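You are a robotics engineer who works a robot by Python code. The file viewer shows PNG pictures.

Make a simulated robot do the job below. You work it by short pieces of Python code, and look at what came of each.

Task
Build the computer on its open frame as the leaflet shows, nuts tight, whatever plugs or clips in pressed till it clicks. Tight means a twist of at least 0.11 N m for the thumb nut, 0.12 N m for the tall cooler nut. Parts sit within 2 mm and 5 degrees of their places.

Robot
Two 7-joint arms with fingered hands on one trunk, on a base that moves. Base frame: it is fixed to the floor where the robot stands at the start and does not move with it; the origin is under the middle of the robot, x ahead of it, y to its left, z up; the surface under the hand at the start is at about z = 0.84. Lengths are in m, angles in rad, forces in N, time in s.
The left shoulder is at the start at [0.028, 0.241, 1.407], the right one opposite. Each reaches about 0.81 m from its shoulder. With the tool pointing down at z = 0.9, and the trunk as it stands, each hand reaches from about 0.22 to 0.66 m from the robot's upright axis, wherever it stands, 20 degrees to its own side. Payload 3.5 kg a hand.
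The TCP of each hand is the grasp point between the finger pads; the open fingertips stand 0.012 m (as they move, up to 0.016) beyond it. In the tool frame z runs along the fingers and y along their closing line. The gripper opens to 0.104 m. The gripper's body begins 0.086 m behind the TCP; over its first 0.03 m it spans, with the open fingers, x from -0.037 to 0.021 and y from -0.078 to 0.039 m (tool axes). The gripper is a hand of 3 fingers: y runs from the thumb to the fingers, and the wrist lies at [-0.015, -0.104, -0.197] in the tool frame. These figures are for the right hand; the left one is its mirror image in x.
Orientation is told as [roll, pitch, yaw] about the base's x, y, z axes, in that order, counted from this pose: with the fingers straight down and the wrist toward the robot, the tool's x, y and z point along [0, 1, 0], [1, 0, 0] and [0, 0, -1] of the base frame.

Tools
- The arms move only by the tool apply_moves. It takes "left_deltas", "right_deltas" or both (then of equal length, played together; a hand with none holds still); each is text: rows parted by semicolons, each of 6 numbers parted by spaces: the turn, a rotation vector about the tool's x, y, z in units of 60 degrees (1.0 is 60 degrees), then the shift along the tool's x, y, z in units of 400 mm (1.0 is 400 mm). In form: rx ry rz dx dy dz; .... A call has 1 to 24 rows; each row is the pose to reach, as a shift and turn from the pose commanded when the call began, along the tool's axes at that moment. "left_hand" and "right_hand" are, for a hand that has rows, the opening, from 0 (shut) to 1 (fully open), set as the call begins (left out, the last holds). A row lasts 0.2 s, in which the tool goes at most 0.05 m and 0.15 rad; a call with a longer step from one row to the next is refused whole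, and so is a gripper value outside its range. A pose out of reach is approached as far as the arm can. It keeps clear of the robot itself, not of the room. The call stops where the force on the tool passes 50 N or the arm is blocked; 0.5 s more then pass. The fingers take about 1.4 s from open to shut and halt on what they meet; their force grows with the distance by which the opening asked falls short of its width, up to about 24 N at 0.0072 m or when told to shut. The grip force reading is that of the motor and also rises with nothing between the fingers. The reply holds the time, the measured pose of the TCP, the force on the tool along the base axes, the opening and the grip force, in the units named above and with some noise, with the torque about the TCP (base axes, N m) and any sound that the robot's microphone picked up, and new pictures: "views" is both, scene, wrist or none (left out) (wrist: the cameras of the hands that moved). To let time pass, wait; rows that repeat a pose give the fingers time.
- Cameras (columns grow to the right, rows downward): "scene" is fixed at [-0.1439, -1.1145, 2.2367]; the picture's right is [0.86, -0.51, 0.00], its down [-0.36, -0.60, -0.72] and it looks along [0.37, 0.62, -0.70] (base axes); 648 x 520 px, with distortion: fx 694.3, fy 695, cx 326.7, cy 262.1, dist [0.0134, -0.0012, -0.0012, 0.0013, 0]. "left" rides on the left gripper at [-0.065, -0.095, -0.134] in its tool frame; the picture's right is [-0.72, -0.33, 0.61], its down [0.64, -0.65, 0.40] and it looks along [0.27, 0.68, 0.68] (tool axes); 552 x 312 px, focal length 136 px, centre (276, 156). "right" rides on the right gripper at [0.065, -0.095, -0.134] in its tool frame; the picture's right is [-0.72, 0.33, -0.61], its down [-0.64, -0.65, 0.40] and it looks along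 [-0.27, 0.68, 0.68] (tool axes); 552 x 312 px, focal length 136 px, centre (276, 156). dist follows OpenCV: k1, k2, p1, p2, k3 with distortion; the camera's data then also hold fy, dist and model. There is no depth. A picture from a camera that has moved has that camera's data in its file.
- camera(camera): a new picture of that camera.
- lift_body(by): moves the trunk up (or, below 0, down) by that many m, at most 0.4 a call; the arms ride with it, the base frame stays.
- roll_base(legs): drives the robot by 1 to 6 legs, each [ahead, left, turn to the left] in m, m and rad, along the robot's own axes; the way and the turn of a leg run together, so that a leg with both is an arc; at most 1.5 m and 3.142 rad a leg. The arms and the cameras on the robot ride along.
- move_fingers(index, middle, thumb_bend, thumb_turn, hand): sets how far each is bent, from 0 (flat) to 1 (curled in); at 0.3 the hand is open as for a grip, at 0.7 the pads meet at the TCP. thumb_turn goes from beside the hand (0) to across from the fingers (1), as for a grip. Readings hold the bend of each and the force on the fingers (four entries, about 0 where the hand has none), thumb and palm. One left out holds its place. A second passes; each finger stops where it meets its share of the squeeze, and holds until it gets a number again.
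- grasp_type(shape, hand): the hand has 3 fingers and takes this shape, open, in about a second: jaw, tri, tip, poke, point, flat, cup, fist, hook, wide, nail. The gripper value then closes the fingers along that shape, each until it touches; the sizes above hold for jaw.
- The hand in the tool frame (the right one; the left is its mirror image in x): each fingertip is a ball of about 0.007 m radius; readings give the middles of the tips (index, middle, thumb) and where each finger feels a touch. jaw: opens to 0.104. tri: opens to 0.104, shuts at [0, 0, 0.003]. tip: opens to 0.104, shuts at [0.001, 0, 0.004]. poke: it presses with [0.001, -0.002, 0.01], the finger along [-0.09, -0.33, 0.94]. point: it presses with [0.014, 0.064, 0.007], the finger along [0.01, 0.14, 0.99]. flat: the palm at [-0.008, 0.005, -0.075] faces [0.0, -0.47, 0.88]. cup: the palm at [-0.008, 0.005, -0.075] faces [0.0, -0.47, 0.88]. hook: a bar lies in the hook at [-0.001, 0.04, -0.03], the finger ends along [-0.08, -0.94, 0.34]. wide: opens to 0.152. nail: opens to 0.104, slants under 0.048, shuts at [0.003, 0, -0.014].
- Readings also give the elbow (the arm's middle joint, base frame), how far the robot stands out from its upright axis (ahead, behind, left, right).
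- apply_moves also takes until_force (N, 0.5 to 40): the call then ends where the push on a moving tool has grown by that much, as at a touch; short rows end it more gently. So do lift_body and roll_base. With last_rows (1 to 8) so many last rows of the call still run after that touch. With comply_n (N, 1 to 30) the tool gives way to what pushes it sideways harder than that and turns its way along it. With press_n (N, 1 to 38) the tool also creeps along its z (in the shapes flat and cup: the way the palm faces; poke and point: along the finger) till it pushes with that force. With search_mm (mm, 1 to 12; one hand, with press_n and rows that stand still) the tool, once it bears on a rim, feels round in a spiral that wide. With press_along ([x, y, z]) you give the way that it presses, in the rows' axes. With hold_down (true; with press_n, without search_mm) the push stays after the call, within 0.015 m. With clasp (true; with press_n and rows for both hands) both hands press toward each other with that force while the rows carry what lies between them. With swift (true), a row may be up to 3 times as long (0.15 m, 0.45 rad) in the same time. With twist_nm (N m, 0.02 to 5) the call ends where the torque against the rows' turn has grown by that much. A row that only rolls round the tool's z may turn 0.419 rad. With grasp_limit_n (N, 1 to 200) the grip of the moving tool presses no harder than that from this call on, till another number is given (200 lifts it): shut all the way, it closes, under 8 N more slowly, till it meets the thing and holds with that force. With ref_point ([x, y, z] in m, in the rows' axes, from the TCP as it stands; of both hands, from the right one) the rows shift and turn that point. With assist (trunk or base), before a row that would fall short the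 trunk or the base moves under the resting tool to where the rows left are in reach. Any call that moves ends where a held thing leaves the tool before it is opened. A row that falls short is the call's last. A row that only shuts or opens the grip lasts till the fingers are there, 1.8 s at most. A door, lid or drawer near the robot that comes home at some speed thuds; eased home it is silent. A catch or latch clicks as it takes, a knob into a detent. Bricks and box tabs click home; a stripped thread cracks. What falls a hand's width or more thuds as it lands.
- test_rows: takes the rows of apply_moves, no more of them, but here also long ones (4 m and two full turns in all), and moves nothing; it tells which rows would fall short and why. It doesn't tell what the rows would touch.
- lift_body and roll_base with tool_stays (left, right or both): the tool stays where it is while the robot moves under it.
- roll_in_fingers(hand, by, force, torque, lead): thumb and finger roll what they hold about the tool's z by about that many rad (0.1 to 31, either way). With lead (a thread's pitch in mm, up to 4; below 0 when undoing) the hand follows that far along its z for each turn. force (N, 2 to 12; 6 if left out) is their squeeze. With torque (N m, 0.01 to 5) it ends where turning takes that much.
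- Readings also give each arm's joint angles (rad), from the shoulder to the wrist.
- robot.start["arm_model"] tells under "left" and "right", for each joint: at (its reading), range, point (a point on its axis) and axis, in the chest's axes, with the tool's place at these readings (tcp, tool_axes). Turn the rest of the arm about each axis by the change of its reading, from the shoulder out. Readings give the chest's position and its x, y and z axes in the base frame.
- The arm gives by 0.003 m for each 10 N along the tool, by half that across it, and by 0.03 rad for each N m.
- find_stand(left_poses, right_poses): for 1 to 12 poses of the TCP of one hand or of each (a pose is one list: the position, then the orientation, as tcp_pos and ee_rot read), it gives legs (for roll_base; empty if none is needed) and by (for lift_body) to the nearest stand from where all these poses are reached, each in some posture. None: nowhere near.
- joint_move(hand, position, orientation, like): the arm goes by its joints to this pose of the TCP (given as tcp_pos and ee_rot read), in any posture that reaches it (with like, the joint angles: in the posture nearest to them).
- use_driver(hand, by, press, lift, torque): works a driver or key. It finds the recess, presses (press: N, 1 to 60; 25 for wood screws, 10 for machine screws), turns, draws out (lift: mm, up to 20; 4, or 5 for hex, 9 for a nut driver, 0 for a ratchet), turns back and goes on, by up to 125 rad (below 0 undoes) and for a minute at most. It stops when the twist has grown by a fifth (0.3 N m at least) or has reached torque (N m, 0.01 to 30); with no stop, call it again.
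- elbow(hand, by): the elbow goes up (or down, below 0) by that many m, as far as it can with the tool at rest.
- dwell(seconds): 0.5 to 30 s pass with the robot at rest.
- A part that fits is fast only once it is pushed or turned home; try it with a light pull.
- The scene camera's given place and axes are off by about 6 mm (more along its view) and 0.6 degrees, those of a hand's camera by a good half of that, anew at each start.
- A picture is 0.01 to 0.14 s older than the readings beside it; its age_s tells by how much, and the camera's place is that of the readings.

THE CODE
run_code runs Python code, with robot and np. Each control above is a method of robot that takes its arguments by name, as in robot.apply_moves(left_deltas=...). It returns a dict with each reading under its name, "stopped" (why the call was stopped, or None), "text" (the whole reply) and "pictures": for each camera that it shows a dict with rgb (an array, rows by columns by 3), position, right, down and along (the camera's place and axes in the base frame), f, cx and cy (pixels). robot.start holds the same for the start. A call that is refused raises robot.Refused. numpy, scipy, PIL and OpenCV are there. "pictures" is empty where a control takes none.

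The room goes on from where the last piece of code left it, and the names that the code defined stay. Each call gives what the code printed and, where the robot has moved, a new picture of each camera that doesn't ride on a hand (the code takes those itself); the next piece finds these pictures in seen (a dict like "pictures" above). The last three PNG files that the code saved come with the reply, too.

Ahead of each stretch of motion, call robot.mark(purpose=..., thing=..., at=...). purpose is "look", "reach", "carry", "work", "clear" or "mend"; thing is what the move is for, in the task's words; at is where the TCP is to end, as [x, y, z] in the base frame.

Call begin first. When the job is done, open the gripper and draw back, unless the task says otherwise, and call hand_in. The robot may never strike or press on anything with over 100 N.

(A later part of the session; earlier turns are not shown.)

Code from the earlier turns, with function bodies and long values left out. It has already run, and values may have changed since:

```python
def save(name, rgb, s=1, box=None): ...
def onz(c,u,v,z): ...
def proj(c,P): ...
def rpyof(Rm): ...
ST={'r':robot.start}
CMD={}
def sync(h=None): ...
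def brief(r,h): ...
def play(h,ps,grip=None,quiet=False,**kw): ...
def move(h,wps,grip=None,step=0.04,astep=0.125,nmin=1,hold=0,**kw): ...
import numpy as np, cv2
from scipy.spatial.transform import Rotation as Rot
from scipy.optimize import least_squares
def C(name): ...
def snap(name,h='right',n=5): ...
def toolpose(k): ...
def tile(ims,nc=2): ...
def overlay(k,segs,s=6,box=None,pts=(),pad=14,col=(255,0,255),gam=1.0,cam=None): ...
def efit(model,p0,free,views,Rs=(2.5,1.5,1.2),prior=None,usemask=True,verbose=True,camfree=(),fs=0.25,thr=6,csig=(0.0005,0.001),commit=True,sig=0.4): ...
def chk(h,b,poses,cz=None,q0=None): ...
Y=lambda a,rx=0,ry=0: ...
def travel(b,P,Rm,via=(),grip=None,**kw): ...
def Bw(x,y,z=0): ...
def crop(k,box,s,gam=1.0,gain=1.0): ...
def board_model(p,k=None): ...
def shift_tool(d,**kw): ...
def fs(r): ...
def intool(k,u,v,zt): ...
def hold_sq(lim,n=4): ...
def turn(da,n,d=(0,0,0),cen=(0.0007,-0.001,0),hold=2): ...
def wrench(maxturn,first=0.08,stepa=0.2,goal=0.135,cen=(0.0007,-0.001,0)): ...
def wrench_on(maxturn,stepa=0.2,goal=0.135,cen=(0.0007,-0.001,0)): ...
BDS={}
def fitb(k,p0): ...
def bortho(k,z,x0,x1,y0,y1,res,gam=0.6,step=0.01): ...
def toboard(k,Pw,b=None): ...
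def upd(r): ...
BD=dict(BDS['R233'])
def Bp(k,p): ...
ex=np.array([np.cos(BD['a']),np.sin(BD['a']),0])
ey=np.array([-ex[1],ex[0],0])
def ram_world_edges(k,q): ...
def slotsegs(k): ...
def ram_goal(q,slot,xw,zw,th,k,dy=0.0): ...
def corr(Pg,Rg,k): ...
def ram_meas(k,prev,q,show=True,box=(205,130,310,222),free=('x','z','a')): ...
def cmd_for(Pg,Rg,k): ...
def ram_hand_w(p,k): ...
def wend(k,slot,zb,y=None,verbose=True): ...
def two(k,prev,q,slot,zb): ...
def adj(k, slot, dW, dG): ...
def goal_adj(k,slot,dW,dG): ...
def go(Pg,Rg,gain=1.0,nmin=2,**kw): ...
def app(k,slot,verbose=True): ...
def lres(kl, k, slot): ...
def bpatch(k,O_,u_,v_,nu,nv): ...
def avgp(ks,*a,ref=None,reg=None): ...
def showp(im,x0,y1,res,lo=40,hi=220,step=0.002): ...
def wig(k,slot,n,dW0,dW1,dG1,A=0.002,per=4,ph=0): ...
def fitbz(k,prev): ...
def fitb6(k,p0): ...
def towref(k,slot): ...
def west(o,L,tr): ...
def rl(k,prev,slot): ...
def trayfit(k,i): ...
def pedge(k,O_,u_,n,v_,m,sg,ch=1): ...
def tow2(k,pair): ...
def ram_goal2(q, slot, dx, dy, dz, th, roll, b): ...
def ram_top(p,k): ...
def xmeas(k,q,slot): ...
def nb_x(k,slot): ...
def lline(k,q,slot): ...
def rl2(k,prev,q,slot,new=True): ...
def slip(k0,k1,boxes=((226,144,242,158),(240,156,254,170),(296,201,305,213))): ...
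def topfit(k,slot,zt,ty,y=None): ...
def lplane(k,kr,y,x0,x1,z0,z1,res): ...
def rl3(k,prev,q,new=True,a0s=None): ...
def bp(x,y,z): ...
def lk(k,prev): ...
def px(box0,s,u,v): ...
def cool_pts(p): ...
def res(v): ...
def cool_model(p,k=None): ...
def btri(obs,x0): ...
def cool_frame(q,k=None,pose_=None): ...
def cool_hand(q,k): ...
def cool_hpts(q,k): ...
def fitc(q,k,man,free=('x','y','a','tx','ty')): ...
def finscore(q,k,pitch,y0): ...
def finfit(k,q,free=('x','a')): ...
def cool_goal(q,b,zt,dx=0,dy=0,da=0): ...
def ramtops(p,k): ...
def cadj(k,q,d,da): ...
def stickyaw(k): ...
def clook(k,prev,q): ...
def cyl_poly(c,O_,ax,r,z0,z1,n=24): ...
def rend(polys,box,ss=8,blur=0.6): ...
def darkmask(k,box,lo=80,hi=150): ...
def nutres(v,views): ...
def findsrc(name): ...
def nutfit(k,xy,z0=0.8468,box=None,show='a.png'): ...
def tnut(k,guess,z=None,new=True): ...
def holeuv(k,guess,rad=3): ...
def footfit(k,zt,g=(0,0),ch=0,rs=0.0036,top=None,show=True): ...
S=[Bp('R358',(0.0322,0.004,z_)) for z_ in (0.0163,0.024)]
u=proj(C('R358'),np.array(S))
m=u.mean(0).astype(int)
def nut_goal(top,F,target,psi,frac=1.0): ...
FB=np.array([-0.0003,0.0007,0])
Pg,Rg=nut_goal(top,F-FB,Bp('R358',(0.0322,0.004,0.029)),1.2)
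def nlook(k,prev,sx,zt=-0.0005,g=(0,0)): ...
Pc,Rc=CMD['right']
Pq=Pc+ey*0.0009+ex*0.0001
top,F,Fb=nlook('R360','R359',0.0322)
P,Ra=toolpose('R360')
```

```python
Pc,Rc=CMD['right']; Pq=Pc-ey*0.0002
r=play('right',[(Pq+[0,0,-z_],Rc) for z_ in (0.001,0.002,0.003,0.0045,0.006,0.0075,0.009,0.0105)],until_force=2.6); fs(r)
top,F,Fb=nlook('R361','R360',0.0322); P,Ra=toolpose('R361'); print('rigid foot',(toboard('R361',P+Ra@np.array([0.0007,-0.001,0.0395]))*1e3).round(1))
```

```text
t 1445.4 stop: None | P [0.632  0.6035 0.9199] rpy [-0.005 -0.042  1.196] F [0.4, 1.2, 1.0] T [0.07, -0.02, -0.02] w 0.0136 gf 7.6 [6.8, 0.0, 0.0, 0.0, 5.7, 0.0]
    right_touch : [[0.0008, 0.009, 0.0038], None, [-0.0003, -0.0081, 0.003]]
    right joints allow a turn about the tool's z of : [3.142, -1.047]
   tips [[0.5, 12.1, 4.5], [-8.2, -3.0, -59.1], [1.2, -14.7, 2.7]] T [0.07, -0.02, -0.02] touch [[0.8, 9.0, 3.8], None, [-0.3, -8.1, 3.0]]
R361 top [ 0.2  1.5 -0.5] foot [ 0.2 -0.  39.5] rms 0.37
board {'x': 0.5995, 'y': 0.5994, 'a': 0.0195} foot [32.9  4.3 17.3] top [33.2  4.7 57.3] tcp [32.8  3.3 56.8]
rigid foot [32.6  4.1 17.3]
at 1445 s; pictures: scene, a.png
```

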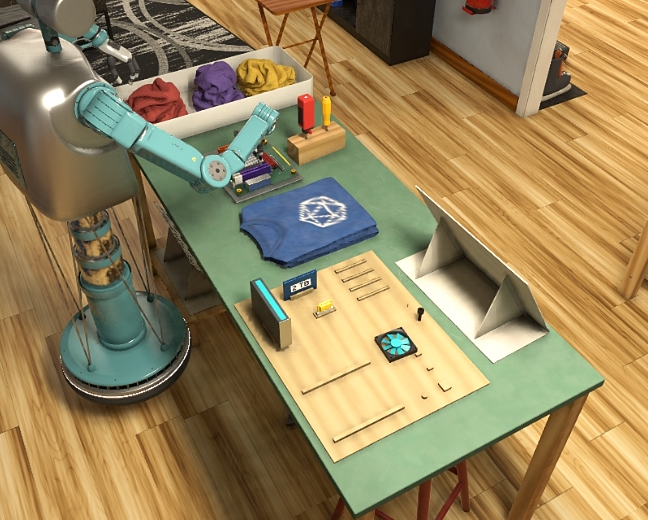

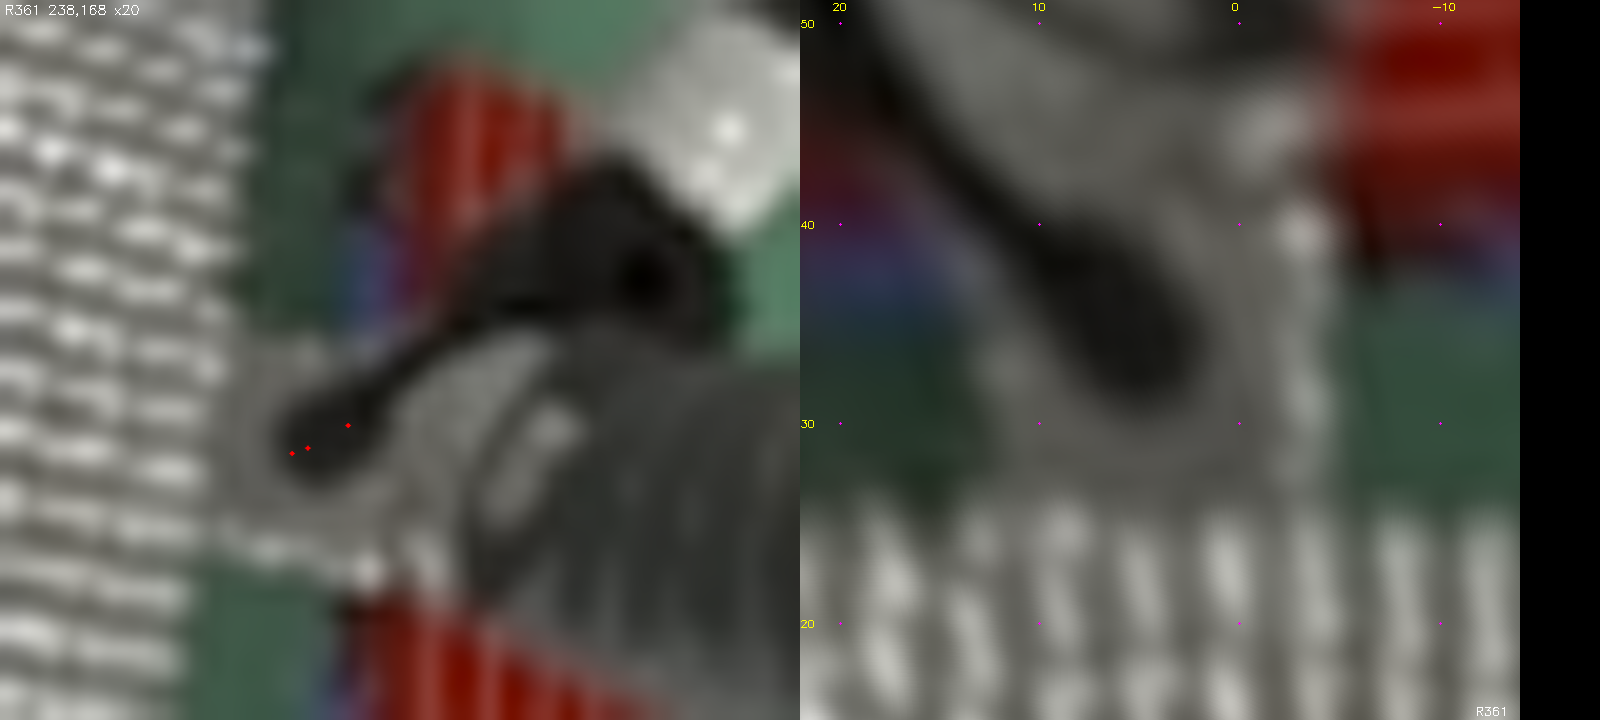

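```python
robot.mark(purpose="work",thing="tall cooler nut",at=list(np.round(Bw(0.0322,0.004,0.056),3)))
Pc,Rc=CMD['right']
r=play('right',[(Pc+[0,0,0.0006],Rc)]*2,grip=0.22,quiet=True)
Pq=Pc+np.array([0.0002,0.0006,0.0012])
r=move('right',[(Pq,Y(1.3))],astep=0.06); fs(r)
snap('R362'); k='R362'
g=Bp('R361',(0.0325,0.004,0.0585)); ob=[('R362',holeuv('R362',g,3))]; print(ob)
for z_ in (0.057,0.058,0.059,0.060):
    p_=onz(C(k),*ob[0][1],BD['z']+z_); print(z_,(toboard('R361',p_)*1e3).round(1))
pin=g
nutfit('R362',g,z0=g[2]-0.04)
```

```text
t 1447.7 stop: None | P [0.6328 0.6041 0.9197] rpy [-0.002  0.002  1.296] F [0.6, 0.5, 0.5] T [0.0, 0.01, 0.02] w 0.0239 gf 0.1 [0.1, 0.1, 0.0, 0.0, 0.1, 0.0]
    right joints allow a turn about the tool's z of : [3.142, -0.873]
   tips [[0.5, 18.0, 3.4], [-8.7, -4.2, -47.6], [-0.2, -18.6, 3.2]] T [0.0, 0.01, 0.02] touch []
[('R362', array([268.7501, 181.8648]))]
0.057 [32.   4.8 57. ]
0.058 [31.4  4.3 58. ]
0.059 [30.8  3.8 59. ]
0.06 [30.1  3.2 60. ]
at 1448 s; pictures: scene, a.png
```

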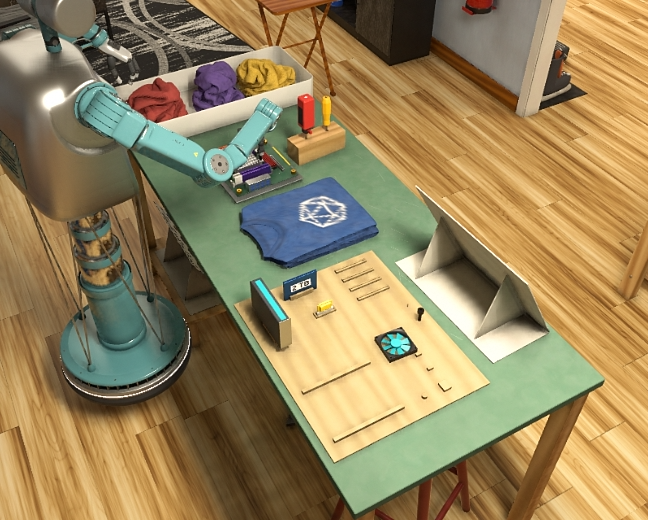

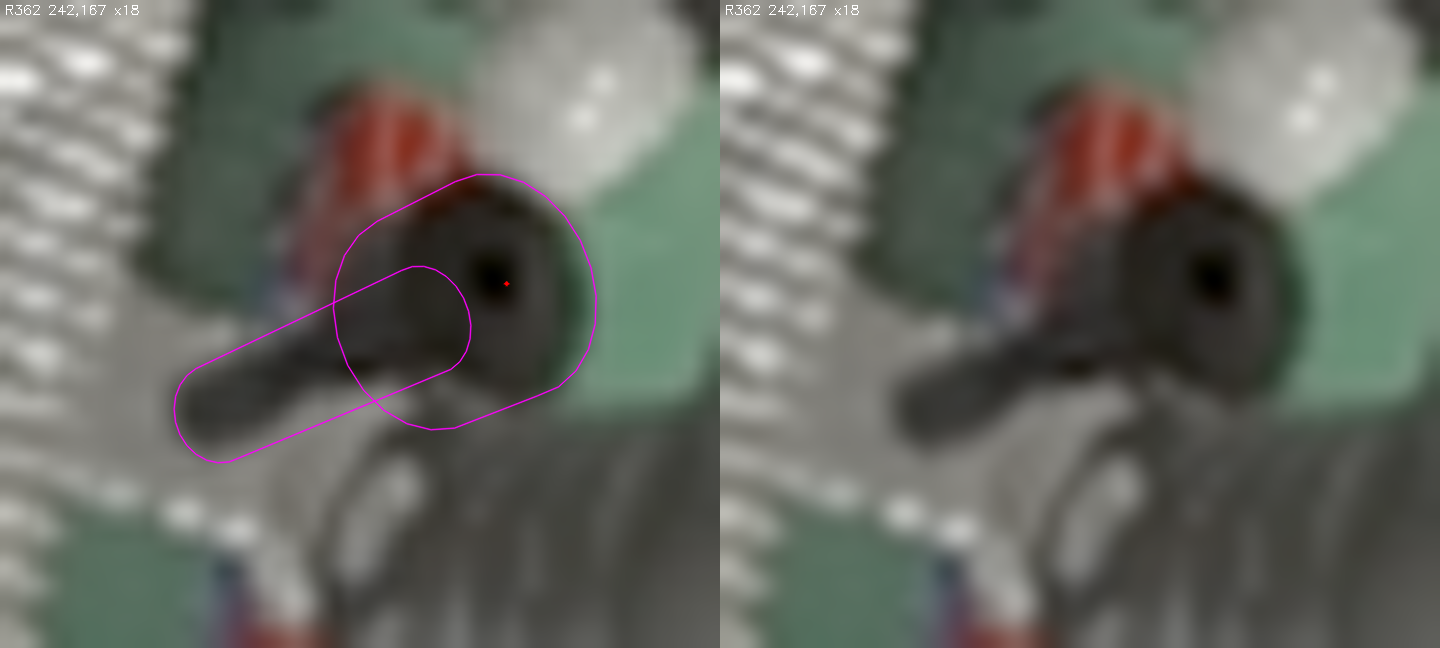

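```python
pin=Bp('R361',(0.032,0.004,0.0576)); pin,t=tnut('R362',pin,new=False)
if abs(t[0]-0.0006)>0.0012 or abs(t[1])>0.0018:
    r=shift_tool([t[0]-0.0006,t[1]+0.0003,0],quiet=True); pin,t=tnut('R363',pin)
r=upd(robot.roll_in_fingers(hand='right',by=25,force=10,lead=0.4,torque=0.04)); brief(r,'right'); sync()
snap('R364'); k='R364'; u=holeuv(k,pin-[0,0,0.001],3); print(u)
for z_ in (0.054,0.055,0.056,0.057,0.058):
    p_=onz(C(k),*u,BD['z']+z_); print(z_,(toboard('R361',p_)*1e3).round(1))
nutfit(k,pin,z0=pin[2]-0.04)
```

```text
R362 nut top in tool [ 1.1 -0.1 -1. ] world [0.6311 0.6044 0.9208] TCP [0.6322 0.6042 0.9198] err [ 0.3 -0.7 -0.1]
t 1510.0 stop: None | P [0.6316 0.6028 0.9174] rpy [-0.003  0.007  1.297] F [0.3, 0.0, -0.2] T [0.02, 0.0, 0.0] w 0.0204 gf 0.1 [0.0, 0.0, 0.0, 0.0, 0.0, 0.0]
    left_mean force : [0.08, 0.09, -0.15]
    right_mean force : [0.5, 0.38, 0.09]
    fingers rolled : 23.108
    strokes : 30
[269.0605 181.8168]
0.054 [33.4  4.9 54. ]
0.055 [32.8  4.3 55. ]
0.056 [32.2  3.8 56. ]
0.057 [31.5  3.3 57. ]
0.058 [30.9  2.8 58. ]
at 1510 s; pictures: scene, a.png
```

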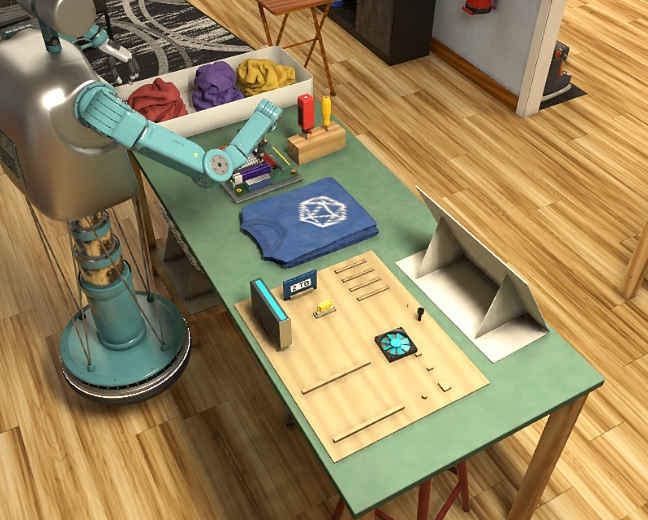

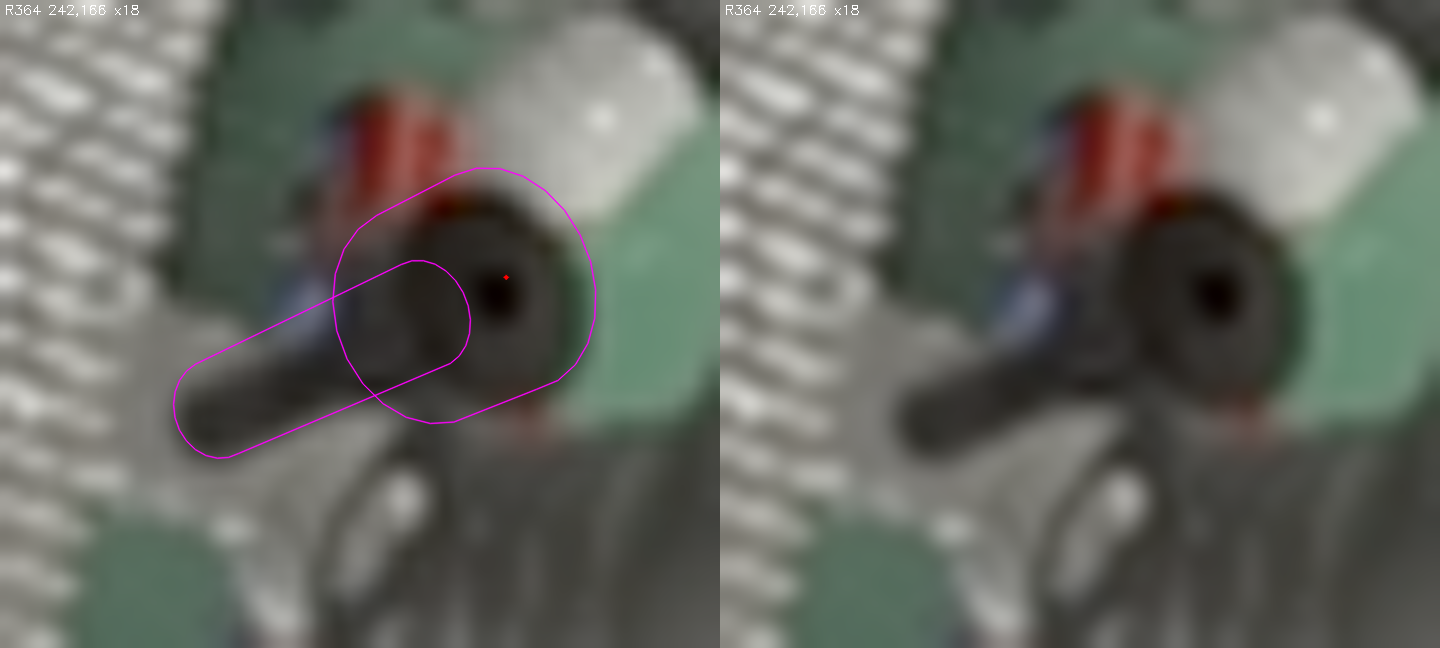

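```python
print([l for l in ST['r']['text'].split('\n') if not l.startswith(('left','right','chest','trunk','robot','stands'))])
pin=Bp('R361',(0.032,0.004,0.0559)); pin,t=tnut('R364',pin,new=False)
r=upd(robot.roll_in_fingers(hand='right',by=12,force=10,lead=0.4,torque=0.04)); brief(r,'right'); sync()
snap('R365'); k='R365'; u=holeuv(k,pin-[0,0,0.0005],3); print(u)
for z_ in (0.054,0.055,0.056,0.057):
    p_=onz(C(k),*u,BD['z']+z_); print(z_,(toboard('R361',p_)*1e3).round(1))
nutfit(k,pin,z0=pin[2]-0.04)
```

```text
['time: 1510.0', 'fingers rolled: 23.108', 'strokes: 30']
R364 nut top in tool [ 0.9  0.3 -0.9] world [0.6316 0.6039 0.9191] TCP [0.6323 0.6034 0.9182] err [0.7 0.6 0.8]
t 1521.1 stop: the twist at the wrist rose to the torque asked for | P [0.6319 0.6027 0.9169] rpy [-0.003  0.007  1.297] F [0.3, 0.1, -0.5] T [-0.01, 0.01, 0.01] w 0.0196 gf 0.0 [0.1, 0.1, 0.1, 0.0, 0.0, 0.1]
    left_mean force : [0.16, 0.04, 0.14]
    right_mean force : [1.0, 0.4, 0.08]
    fingers rolled : 2.967
    strokes : 4
[269.1468 181.8928]
0.054 [32.7  4.  54. ]
0.055 [32.1  3.5 55. ]
0.056 [31.4  2.9 56. ]
0.057 [30.8  2.4 57. ]
at 1521 s; pictures: scene, a.png
```

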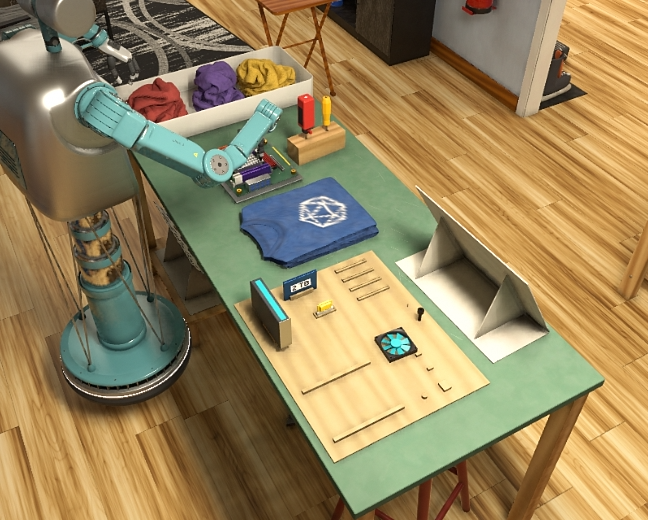

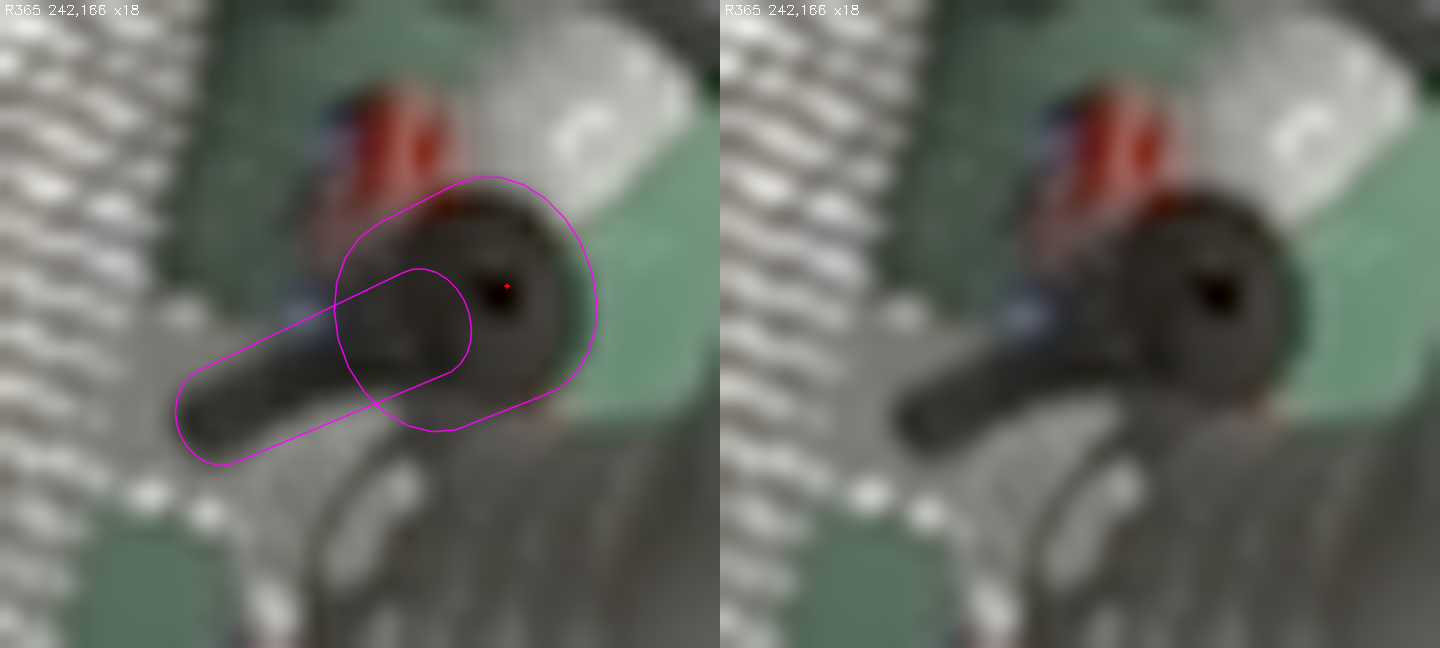

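```python
pin=Bp('R361',(0.032,0.004,0.0553)); pin,t=tnut('R365',pin,new=False)
Pc,Rc=CMD['right']
r=move('right',[(Pc+Rc@np.array([t[0]-0.0007,t[1]+0.0003,0]),Y(1.19))],astep=0.035,quiet=True); print(r['right_finger forces'],r['right_fingertips'])
pin,t=tnut('R366',pin)
if abs(t[0]-0.0007)>0.0006:
    Pc,Rc=CMD['right']; r=move('right',[(Pc+Rc@np.array([t[0]-0.0007,t[1]+0.0003,0]),Y(1.12))],astep=0.03,quiet=True); pin,t=tnut('R367',pin)
if abs(t[0]-0.0007)<=0.0007: print(wrench(1.25,goal=0.15))
```

```text
R365 nut top in tool [ 0.9  0.  -1.5] world [0.6313 0.6034 0.9185] TCP [0.6322 0.6031 0.917 ] err [0.3 0.4 0.1]
[0.1, 0.0, 0.0, 0.1, 0.0, 0.0] [[0.0005, 0.0177, 0.004], [-0.0075, -0.0034, -0.0479], [0.0001, -0.0186, 0.0028]]
R366 nut top in tool [-0.2  0.2  0.6] world [0.632  0.6044 0.9185] TCP [0.6318 0.6043 0.9191] err [-0.   1.2  2.2]
R367 nut top in tool [ 0.  -0.6 -0.8] world [0.6319 0.6049 0.9185] TCP [0.6322 0.6055 0.9177] err [-0.6  2.3  0.8]
yaw 1.124 gap 27.7 N 7.0 6.7 Fx 0.7 Fy -0.2 Fz 0.1 T -0.03 | tipx 0.9 0.7 tipz 5.4 3.3| touch-tip i (-1.2 -3.7 -2.0) t (-0.2 5.2 -0.7) tgap 18.8| nut -0.8 -0.8 -0.9 
check
at 1525 s; pictures: scene
```

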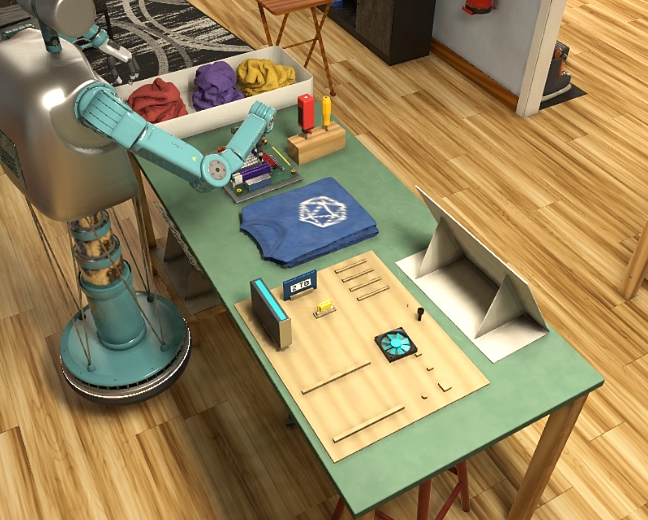

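```python
F,n,tp=hold_sq(13,2)
if abs(F[0])<2.5 and ST['r']['right_finger forces'][0]>8:
    F,n,tp=turn(0.08,3,(F[0]*0.0002,0,0.0002))
    if abs(F[0])<3:
        F,n,tp=hold_sq(19,3); F,n,tp=turn(0.08,3,(F[0]*0.0002,0,0))
        if abs(F[0])<3.5:
            F,n,tp=hold_sq(200,3); print(wrench_on(1.1,0.2,0.15))
```

```text
yaw 1.124 gap 27.7 N 6.9 6.5 Fx 1.3 Fy 0.5 Fz -0.5 T 0.03 | tipx 0.9 0.7 tipz 5.4 3.3| touch-tip i (-1.5 -3.7 -1.5) t (-1.3 5.9 -0.8) tgap 18.1| nut -0.8 -0.8 -0.9
at 1526 s; pictures: scene
```

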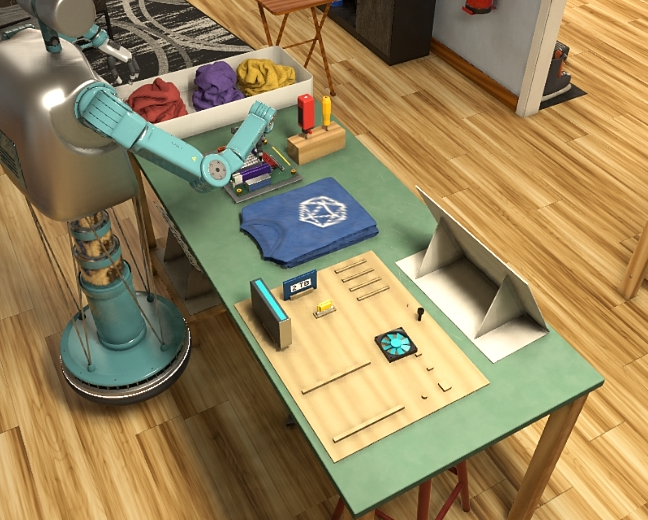

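```python
brief(ST['r'],'right'); fs(ST['r'])
p_,t=tnut('R368',pin)
save('a.png',tile([crop(k,(242,164,286,202),18,gam=0.5) for k in ('R367','R368')]))
```

```text
t 1525.6 stop: None | P [0.6315 0.606  0.9176] rpy [ 0.004 -0.004  1.124] F [-1.4, 0.7, 0.3] T [-0.01, -0.02, 0.03] w 0.0091 gf 5.8 [6.9, 0.0, 0.0, 0.0, 6.5, 0.0]
    left_mean force : [0.1, -0.29, -0.05]
    right_mean force : [-1.01, 1.0, 0.55]
    right_touch : [[-0.0006, 0.0083, 0.0039], None, [-0.0006, -0.0098, 0.0025]]
    right joints allow a turn about the tool's z of : [2.967, -1.047]
   tips [[0.9, 12.0, 5.4], [-7.5, -2.8, -59.2], [0.7, -15.7, 3.3]] T [-0.01, -0.02, 0.03] touch [[-0.6, 8.3, 3.9], None, [-0.6, -9.8, 2.5]]
R368 nut top in tool [-0.5 -0.8 -0.7] world [0.6317 0.6049 0.9185] TCP [0.6317 0.6058 0.9178] err [-1.2  2.7  0.9]
at 1526 s; pictures: a.png
```

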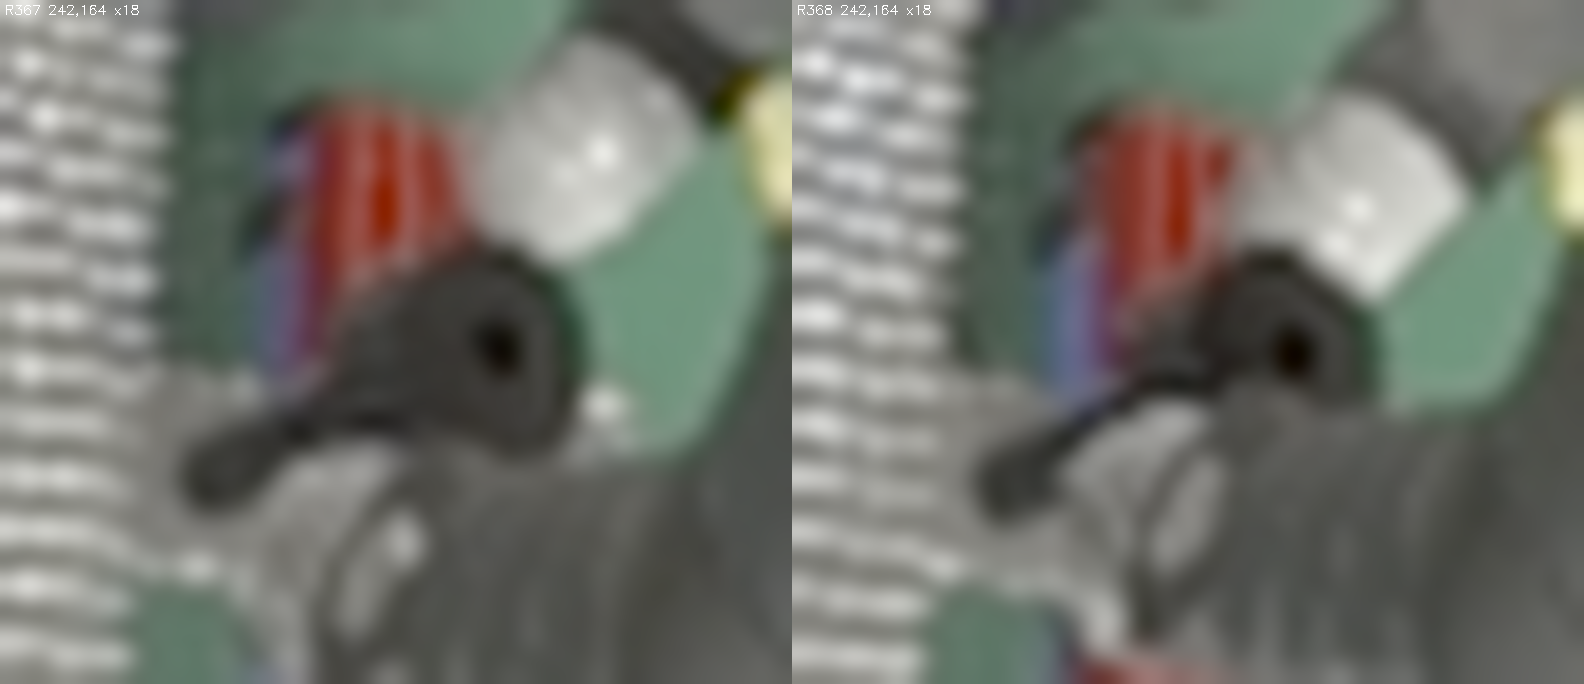

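```python
Pc,Rc=CMD['right']
r=play('right',[(Pc,Rc)],grip=0.2,quiet=True)
r=move('right',[(Pc+Rc@np.array([-0.0012,-0.0003,0.0]),Y(1.06))],astep=0.03,quiet=True)
p_,t=tnut('R369',pin)
if abs(t[0]-0.0008)<=0.0006: print(wrench(1.25,goal=0.15))
```

```text
R369 nut top in tool [1.6 0.3 1. ] world [0.6319 0.6045 0.9185] TCP [0.6331 0.6035 0.9195] err [-0.6  1.1  2.6]
at 1528 s; pictures: scene
```

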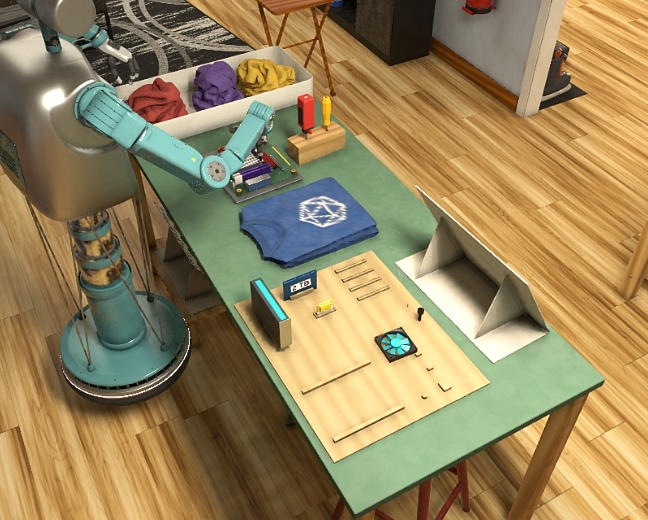

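```python
Pc,Rc=CMD['right']
r=move('right',[(Pc+Rc@np.array([0.0004,0.0003,0.0014]),Y(1.01))],astep=0.025,quiet=True)
p_,t=tnut('R370',pin)
if abs(t[0]-0.0008)<=0.0007: print(wrench(1.25,goal=0.15))
```

```text
R370 nut top in tool [ 0.7  0.1 -1.3] world [0.6316 0.6037 0.9185] TCP [0.6321 0.6033 0.9172] err [-1.4  0.4  1.7]
yaw 1.013 gap 25.7 N 12.1 12.7 Fx -0.9 Fy -0.4 Fz -0.3 T -0.03 | tipx 1.4 0.2 tipz 4.4 2.7| touch-tip i (-0.5 -2.6 -0.6) t (-0.4 5.4 -0.2) tgap 17.7| nut 1.0 1.3 -2.1 
yaw 0.930 gap 26.4 N 11.4 13.1 Fx 0.1 Fy -1.4 Fz -0.1 T -0.03 | tipx 1.4 0.2 tipz 4.4 3.0| touch-tip i (0.9 -3.6 -0.1) t (-0.6 5.3 -0.3) tgap 17.7| nut 0.9 0.7 -1.6 
yaw 0.933 gap 25.1 N 17.2 17.5 Fx 0.2 Fy -1.4 Fz -0.0 T 0.05 | tipx 1.8 -3.4 tipz 4.0 3.4| touch-tip i (0.4 -3.4 -0.1) t (1.4 4.8 -1.1) tgap 17.4| nut 0.5 0.6 -1.6 
yaw 0.852 gap 24.3 N 17.7 18.1 Fx 0.5 Fy -0.1 Fz 0.3 T 0.01 | tipx 1.8 0.1 tipz 4.0 2.8| touch-tip i (0.1 -4.0 -0.5) t (-0.3 5.3 0.3) tgap 15.1| nut 1.4 0.9 -1.0 
yaw 0.853 gap 23.4 N 22.2 22.7 Fx -0.7 Fy -0.8 Fz 0.1 T 0.05 | tipx 1.1 2.1 tipz 4.3 3.1| touch-tip i (0.4 -3.4 0.8) t (0.5 3.6 -0.3) tgap 16.4| nut 1.4 1.0 -1.2 
yaw 0.653 gap 24.9 N 22.9 23.6 Fx 0.3 Fy -0.9 Fz -0.4 T 0.06 | tipx 1.1 1.1 tipz 4.3 2.8| touch-tip i (0.5 -1.7 0.2) t (-1.1 5.4 0.0) tgap 17.9| nut 0.8 0.3 -1.8 
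yaw 0.458 gap 23.4 N 24.7 22.7 Fx 0.5 Fy 2.1 Fz 0.1 T 0.10 | tipx 1.1 1.0 tipz 4.3 2.1| touch-tip i (-0.5 -2.5 -0.5) t (-1.4 4.1 -0.6) tgap 16.8| nut 1.0 0.6 -1.7 
yaw 0.378 gap 23.9 N 22.7 24.0 Fx 1.9 Fy -1.8 Fz 0.5 T 0.10 | tipx 1.1 1.1 tipz 4.3 3.1| touch-tip i (0.1 -2.9 0.0) t (0.4 4.6 -0.8) tgap 16.4| nut 2.7 0.9 -2.1 
yaw 0.294 gap 24.2 N 23.4 23.7 Fx 1.3 Fy -0.7 Fz 0.2 T 0.08 | tipx 1.1 -0.3 tipz 4.3 2.0| touch-tip i (-0.5 -2.3 0.0) t (0.2 5.0 -0.2) tgap 16.9| nut 2.5 0.8 -2.1 
yaw 0.097 gap 24.4 N 23.7 24.2 Fx 0.5 Fy -1.0 Fz -0.1 T 0.10 | tipx 1.1 -2.0 tipz 4.3 1.9| touch-tip i (-1.2 -1.6 -0.6) t (1.3 5.1 0.6) tgap 17.7| nut -0.6 0.7 -1.8 
yaw 0.014 gap 24.6 N 23.2 23.6 Fx 0.7 Fy -0.7 Fz 0.1 T 0.12 | tipx 1.1 -1.0 tipz 4.3 2.0| touch-tip i (-0.8 -2.7 -0.1) t (1.2 4.4 1.1) tgap 17.5| nut 0.0 0.7 -1.7 
yaw -0.064 gap 23.7 N 24.4 22.4 Fx -0.6 Fy 2.1 Fz -0.2 T 0.16 | tipx 1.1 -0.3 tipz 4.3 3.1| touch-tip i (-1.4 -2.8 -0.6) t (1.5 4.0 0.5) tgap 17.0| nut 1.4 -0.7 -1.6 
yaw -0.064 gap 23.7 N 24.6 22.4 Fx -0.6 Fy 2.3 Fz 0.0 T 0.17 | tipx 1.1 -0.3 tipz 4.3 3.1| touch-tip i (-1.5 -2.1 0.0) t (2.1 3.8 0.0) tgap 17.9| nut 1.4 -0.6 -1.6 
     T [0.16, 0.18, 0.17] mean 0.170
tight
at 1545 s; pictures: scene
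```

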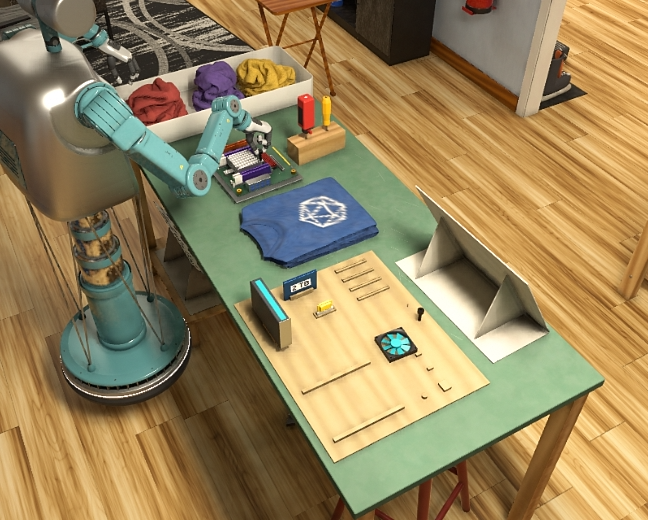

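```python
robot.mark(purpose="clear",thing="tall cooler nut",at=list(np.round(Bw(0.0322,0.004,0.09),3)))
Pc,Rc=CMD['right']
r=play('right',[(Pc,Rc)],grip=0.26,quiet=True)
r=move('right',[(Pc+[0,0,0.025],Rc)],step=0.015,quiet=True); snap('R371'); fitb('R371',BDS['R358'])
robot.mark(purpose="reach",thing="tall cooler nut",at=[0.6935,-0.2005,0.885])
PB=np.array([0.6937,-0.2004,0.885]); bN=np.array([0.06,0.09,0.15]); RA=Y(0.6)
chk('right',bN,[(PB+[0,0,0.06],RA),(PB,RA)])
r=travel(bN,np.r_[PB[:2],0.948],RA,grip=0.29)
r=move('right',[(PB+[0,0,0.022],RA)],step=0.02,until_force=5); fs(r)
pB,t=tnut('R372',[PB[0],PB[1],0.8868]); nutfit('R372',pB); print({k:round(float(BDS['R371'][k]),4) for k in 'xya'})
```

```text
[ 0.694 -0.2    0.945] err 0.0 [ 0.74  0.52 -0.12  1.07  0.85 -1.26 -0.62] marg 0.75 elb [ 0.34 -0.26  1.11]
   [ 0.694 -0.2    0.885] err 0.0 [ 0.72  0.47 -0.13  0.9   0.86 -1.11 -0.74] marg 0.86 elb [ 0.34 -0.25  1.1 ]
base [0.0597, 0.0884, 0.159] stop None
    right P [ 0.6997 -0.187   0.947 ] rpy [ 0.004 -0.009  0.614] F [0.1, 0.6, 0.2] T [0.04, 0.02, 0.02] w 0.0304 gf 0.0 [0.0, 0.0, 0.0, 0.0, 0.1, 0.1]
t 1554.6 stop: None | P [ 0.6958 -0.1994  0.9086] rpy [0.002 0.    0.598] F [0.0, -0.1, -0.3] T [0.01, 0.0, -0.02] w 0.0304 gf 0.0 [0.0, 0.0, 0.1, 0.0, 0.1, 0.0]
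    right joints allow a turn about the tool's z of : [2.269, -0.524]
   tips [[0.8, 22.2, 4.6], [-8.0, -3.9, -47.9], [0.0, -23.2, 3.1]] T [0.01, 0.0, -0.02] touch []
R372 nut top in tool [ 1.  -0.5 21.7] world [ 0.6942 -0.199   0.8868] TCP [ 0.6952 -0.1995  0.9085] err [1.5 0.9 1.5]
{'x': 0.5988, 'y': 0.5995, 'a': 0.0045}
at 1555 s; pictures: scene, a.png
```

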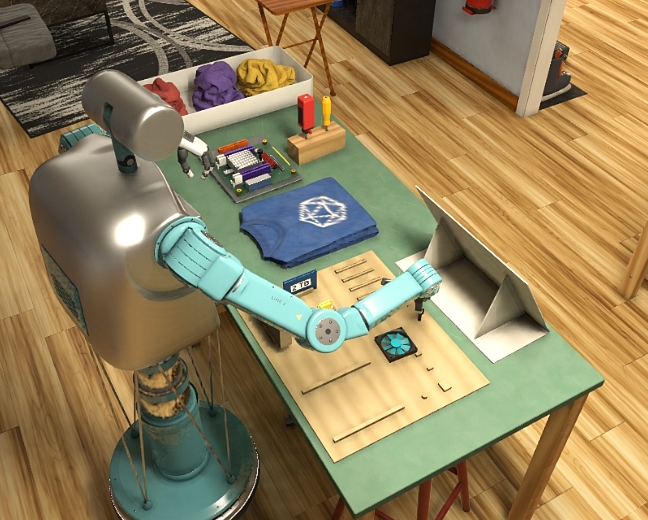

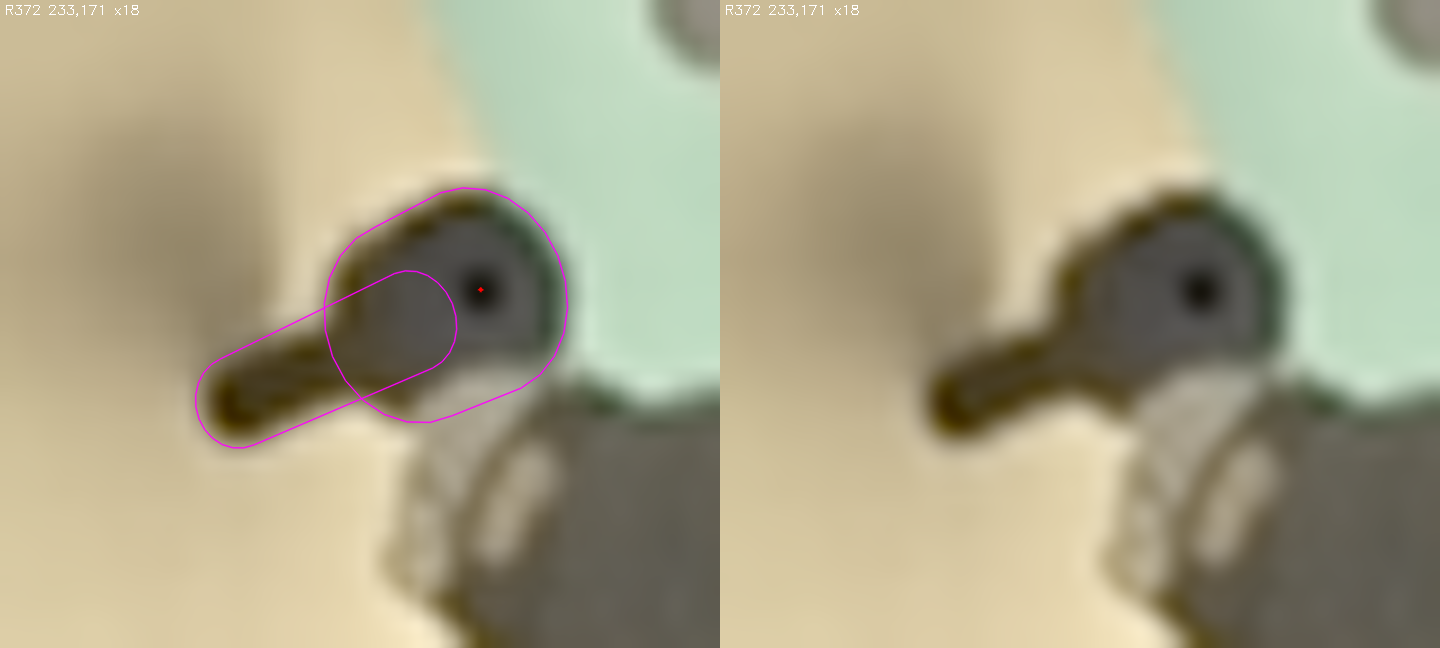

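```python
Pc,Rc=CMD['right']
r=move('right',[(Pc+Rc@np.array([t[0]-0.0005,t[1]+0.0002,t[2]+0.0008]),Rc)],step=0.011,until_force=3,hold=1)
pB,t=tnut('R373',pB)
if abs(t[0]-0.0005)<0.001 and abs(t[1])<0.0018:
    r=play('right',[CMD['right']]*3,grip=0,grasp_limit_n=7); fs(r)
    pB,t=tnut('R374',pB); nutfit('R374',pB); footfit('R373',t[2]); footfit('R374',t[2])
```

```text
t 1556.0 stop: None | P [ 0.6935 -0.2006  0.8859] rpy [0.002 0.    0.598] F [-0.9, 0.4, -0.3] T [0.02, -0.01, -0.03] w 0.0304 gf 0.1 [0.1, 0.0, 0.0, 0.0, 0.0, 0.0]
    right joints allow a turn about the tool's z of : [2.094, -0.524]
R373 nut top in tool [ 1.1  1.1 -0.8] world [ 0.6939 -0.1986  0.8868] TCP [ 0.6937 -0.2001  0.886 ] err [0.4 0.1 1.5]
t 1557.9 stop: None | P [ 0.6936 -0.2004  0.8861] rpy [0.002 0.    0.598] F [0.5, 0.5, -0.9] T [0.03, -0.02, 0.04] w 0.0129 gf 7.0 [5.9, 0.1, 0.0, 0.0, 5.6, 0.1]
    left_mean force : [0.01, 0.08, -0.19]
    right_mean force : [0.32, 0.15, 0.22]
    right_touch : [[0.0012, 0.006, 0.0037], None, [0.0001, -0.0104, 0.0025]]
    right joints allow a turn about the tool's z of : [2.094, -0.524]
   tips [[1.9, 11.1, 4.3], [-7.7, -3.0, -54.9], [0.4, -16.4, 2.9]] T [0.03, -0.02, 0.04] touch [[1.2, 6.0, 3.7], None, [0.1, -10.4, 2.5]]
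R374 nut top in tool [ 1.  -0.2 -0.6] world [ 0.693  -0.1992  0.8868] TCP [ 0.6937 -0.1999  0.8862] err [0.5 0.2 1.7]
R373 top [ 1.   1.2 -0.6] foot [ 1.1  1.4 39.4] rms 0.21
R374 top [ 1.  -0.1 -0.6] foot [ 0.7  1.1 39.4] rms 0.27
at 1558 s; pictures: scene, a.png
```

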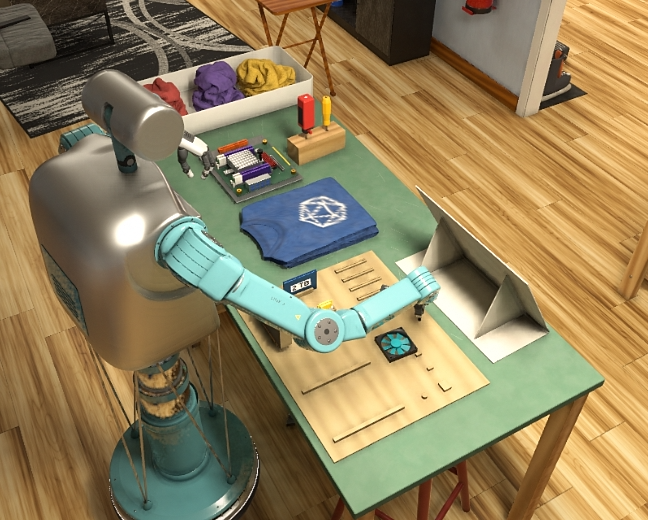

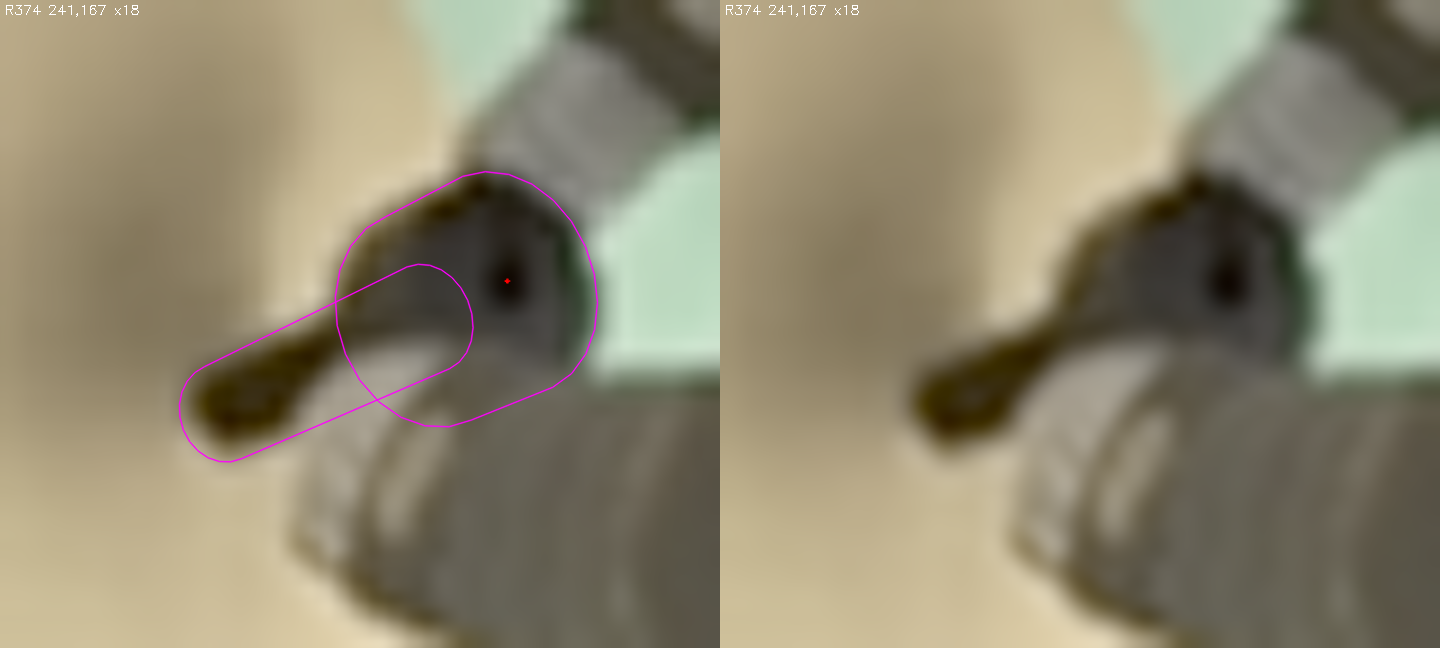

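```python
robot.mark(purpose="carry",thing="tall cooler nut",at=list(np.round(Bw(-0.0918,0.004,0.058),3)))
Pc,Rc=CMD['right']
bF=np.array([0.03,0.63,0.2]); Ph=Bw(-0.0918,0.004,0.12); Rh=Y(1.6)
chk('right',bF,[(Bw(-0.0918,0.004,0.056),Y(ps)) for ps in (1.8,1.0,0.0)])
r=travel(bF,Ph,Rh,via=[(Pc+[0,0,0.02],Rc),(Pc+[-0.04,0.02,0.08],Y(0.8))]); fs(r)
snap('R375'); fitb('R375',BDS['R358']); print({k:round(float(BDS['R375'][k]),4) for k in 'xya'})
save('a.png',tile([crop('R375',(170,120,310,260),6,gam=0.7),crop('R375',(242,166,282,202),20,gam=0.55)]))
top,F=footfit('R375',-0.0006,ch=1)
```

```text
[0.508 0.601 0.919] err 0.0 [ 0.72  0.4  -0.64  1.39  1.26 -1.47 -1.08] marg 0.54 elb [0.32 0.34 1.08]
   [0.508 0.601 0.919] err 0.0 [ 0.42  0.34 -0.43  1.78  0.67 -1.36 -0.26] marg 0.65 elb [0.26 0.34 1.03]
   [0.508 0.601 0.919] err 0.0 [ 0.29  0.04 -0.45  1.88 -0.24 -1.58  0.6 ] marg 0.43 elb [0.21 0.42 1.  ]
base [0.0237, 0.6498, 0.209] stop None
    right P [0.5046 0.6179 0.9834] rpy [ 0.002 -0.005  1.607] F [0.6, -1.0, -0.8] T [0.04, -0.01, -0.01] w 0.0128 gf 6.8 [5.6, 0.0, 0.1, 0.1, 5.7, 0.0]
   tips [[1.9, 11.1, 4.3], [-7.9, -2.0, -59.4], [0.4, -16.4, 2.9]] T [0.04, -0.01, -0.01] touch [[1.2, 7.5, 3.7], None, [0.6, -9.7, 3.1]]
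{'x': 0.5992, 'y': 0.5987, 'a': 0.0213}
R375 top [ 1.3  0.2 -0.6] foot [-0.8 -1.7 39.4] rms 0.39
at 1564 s; pictures: scene, a.png
```

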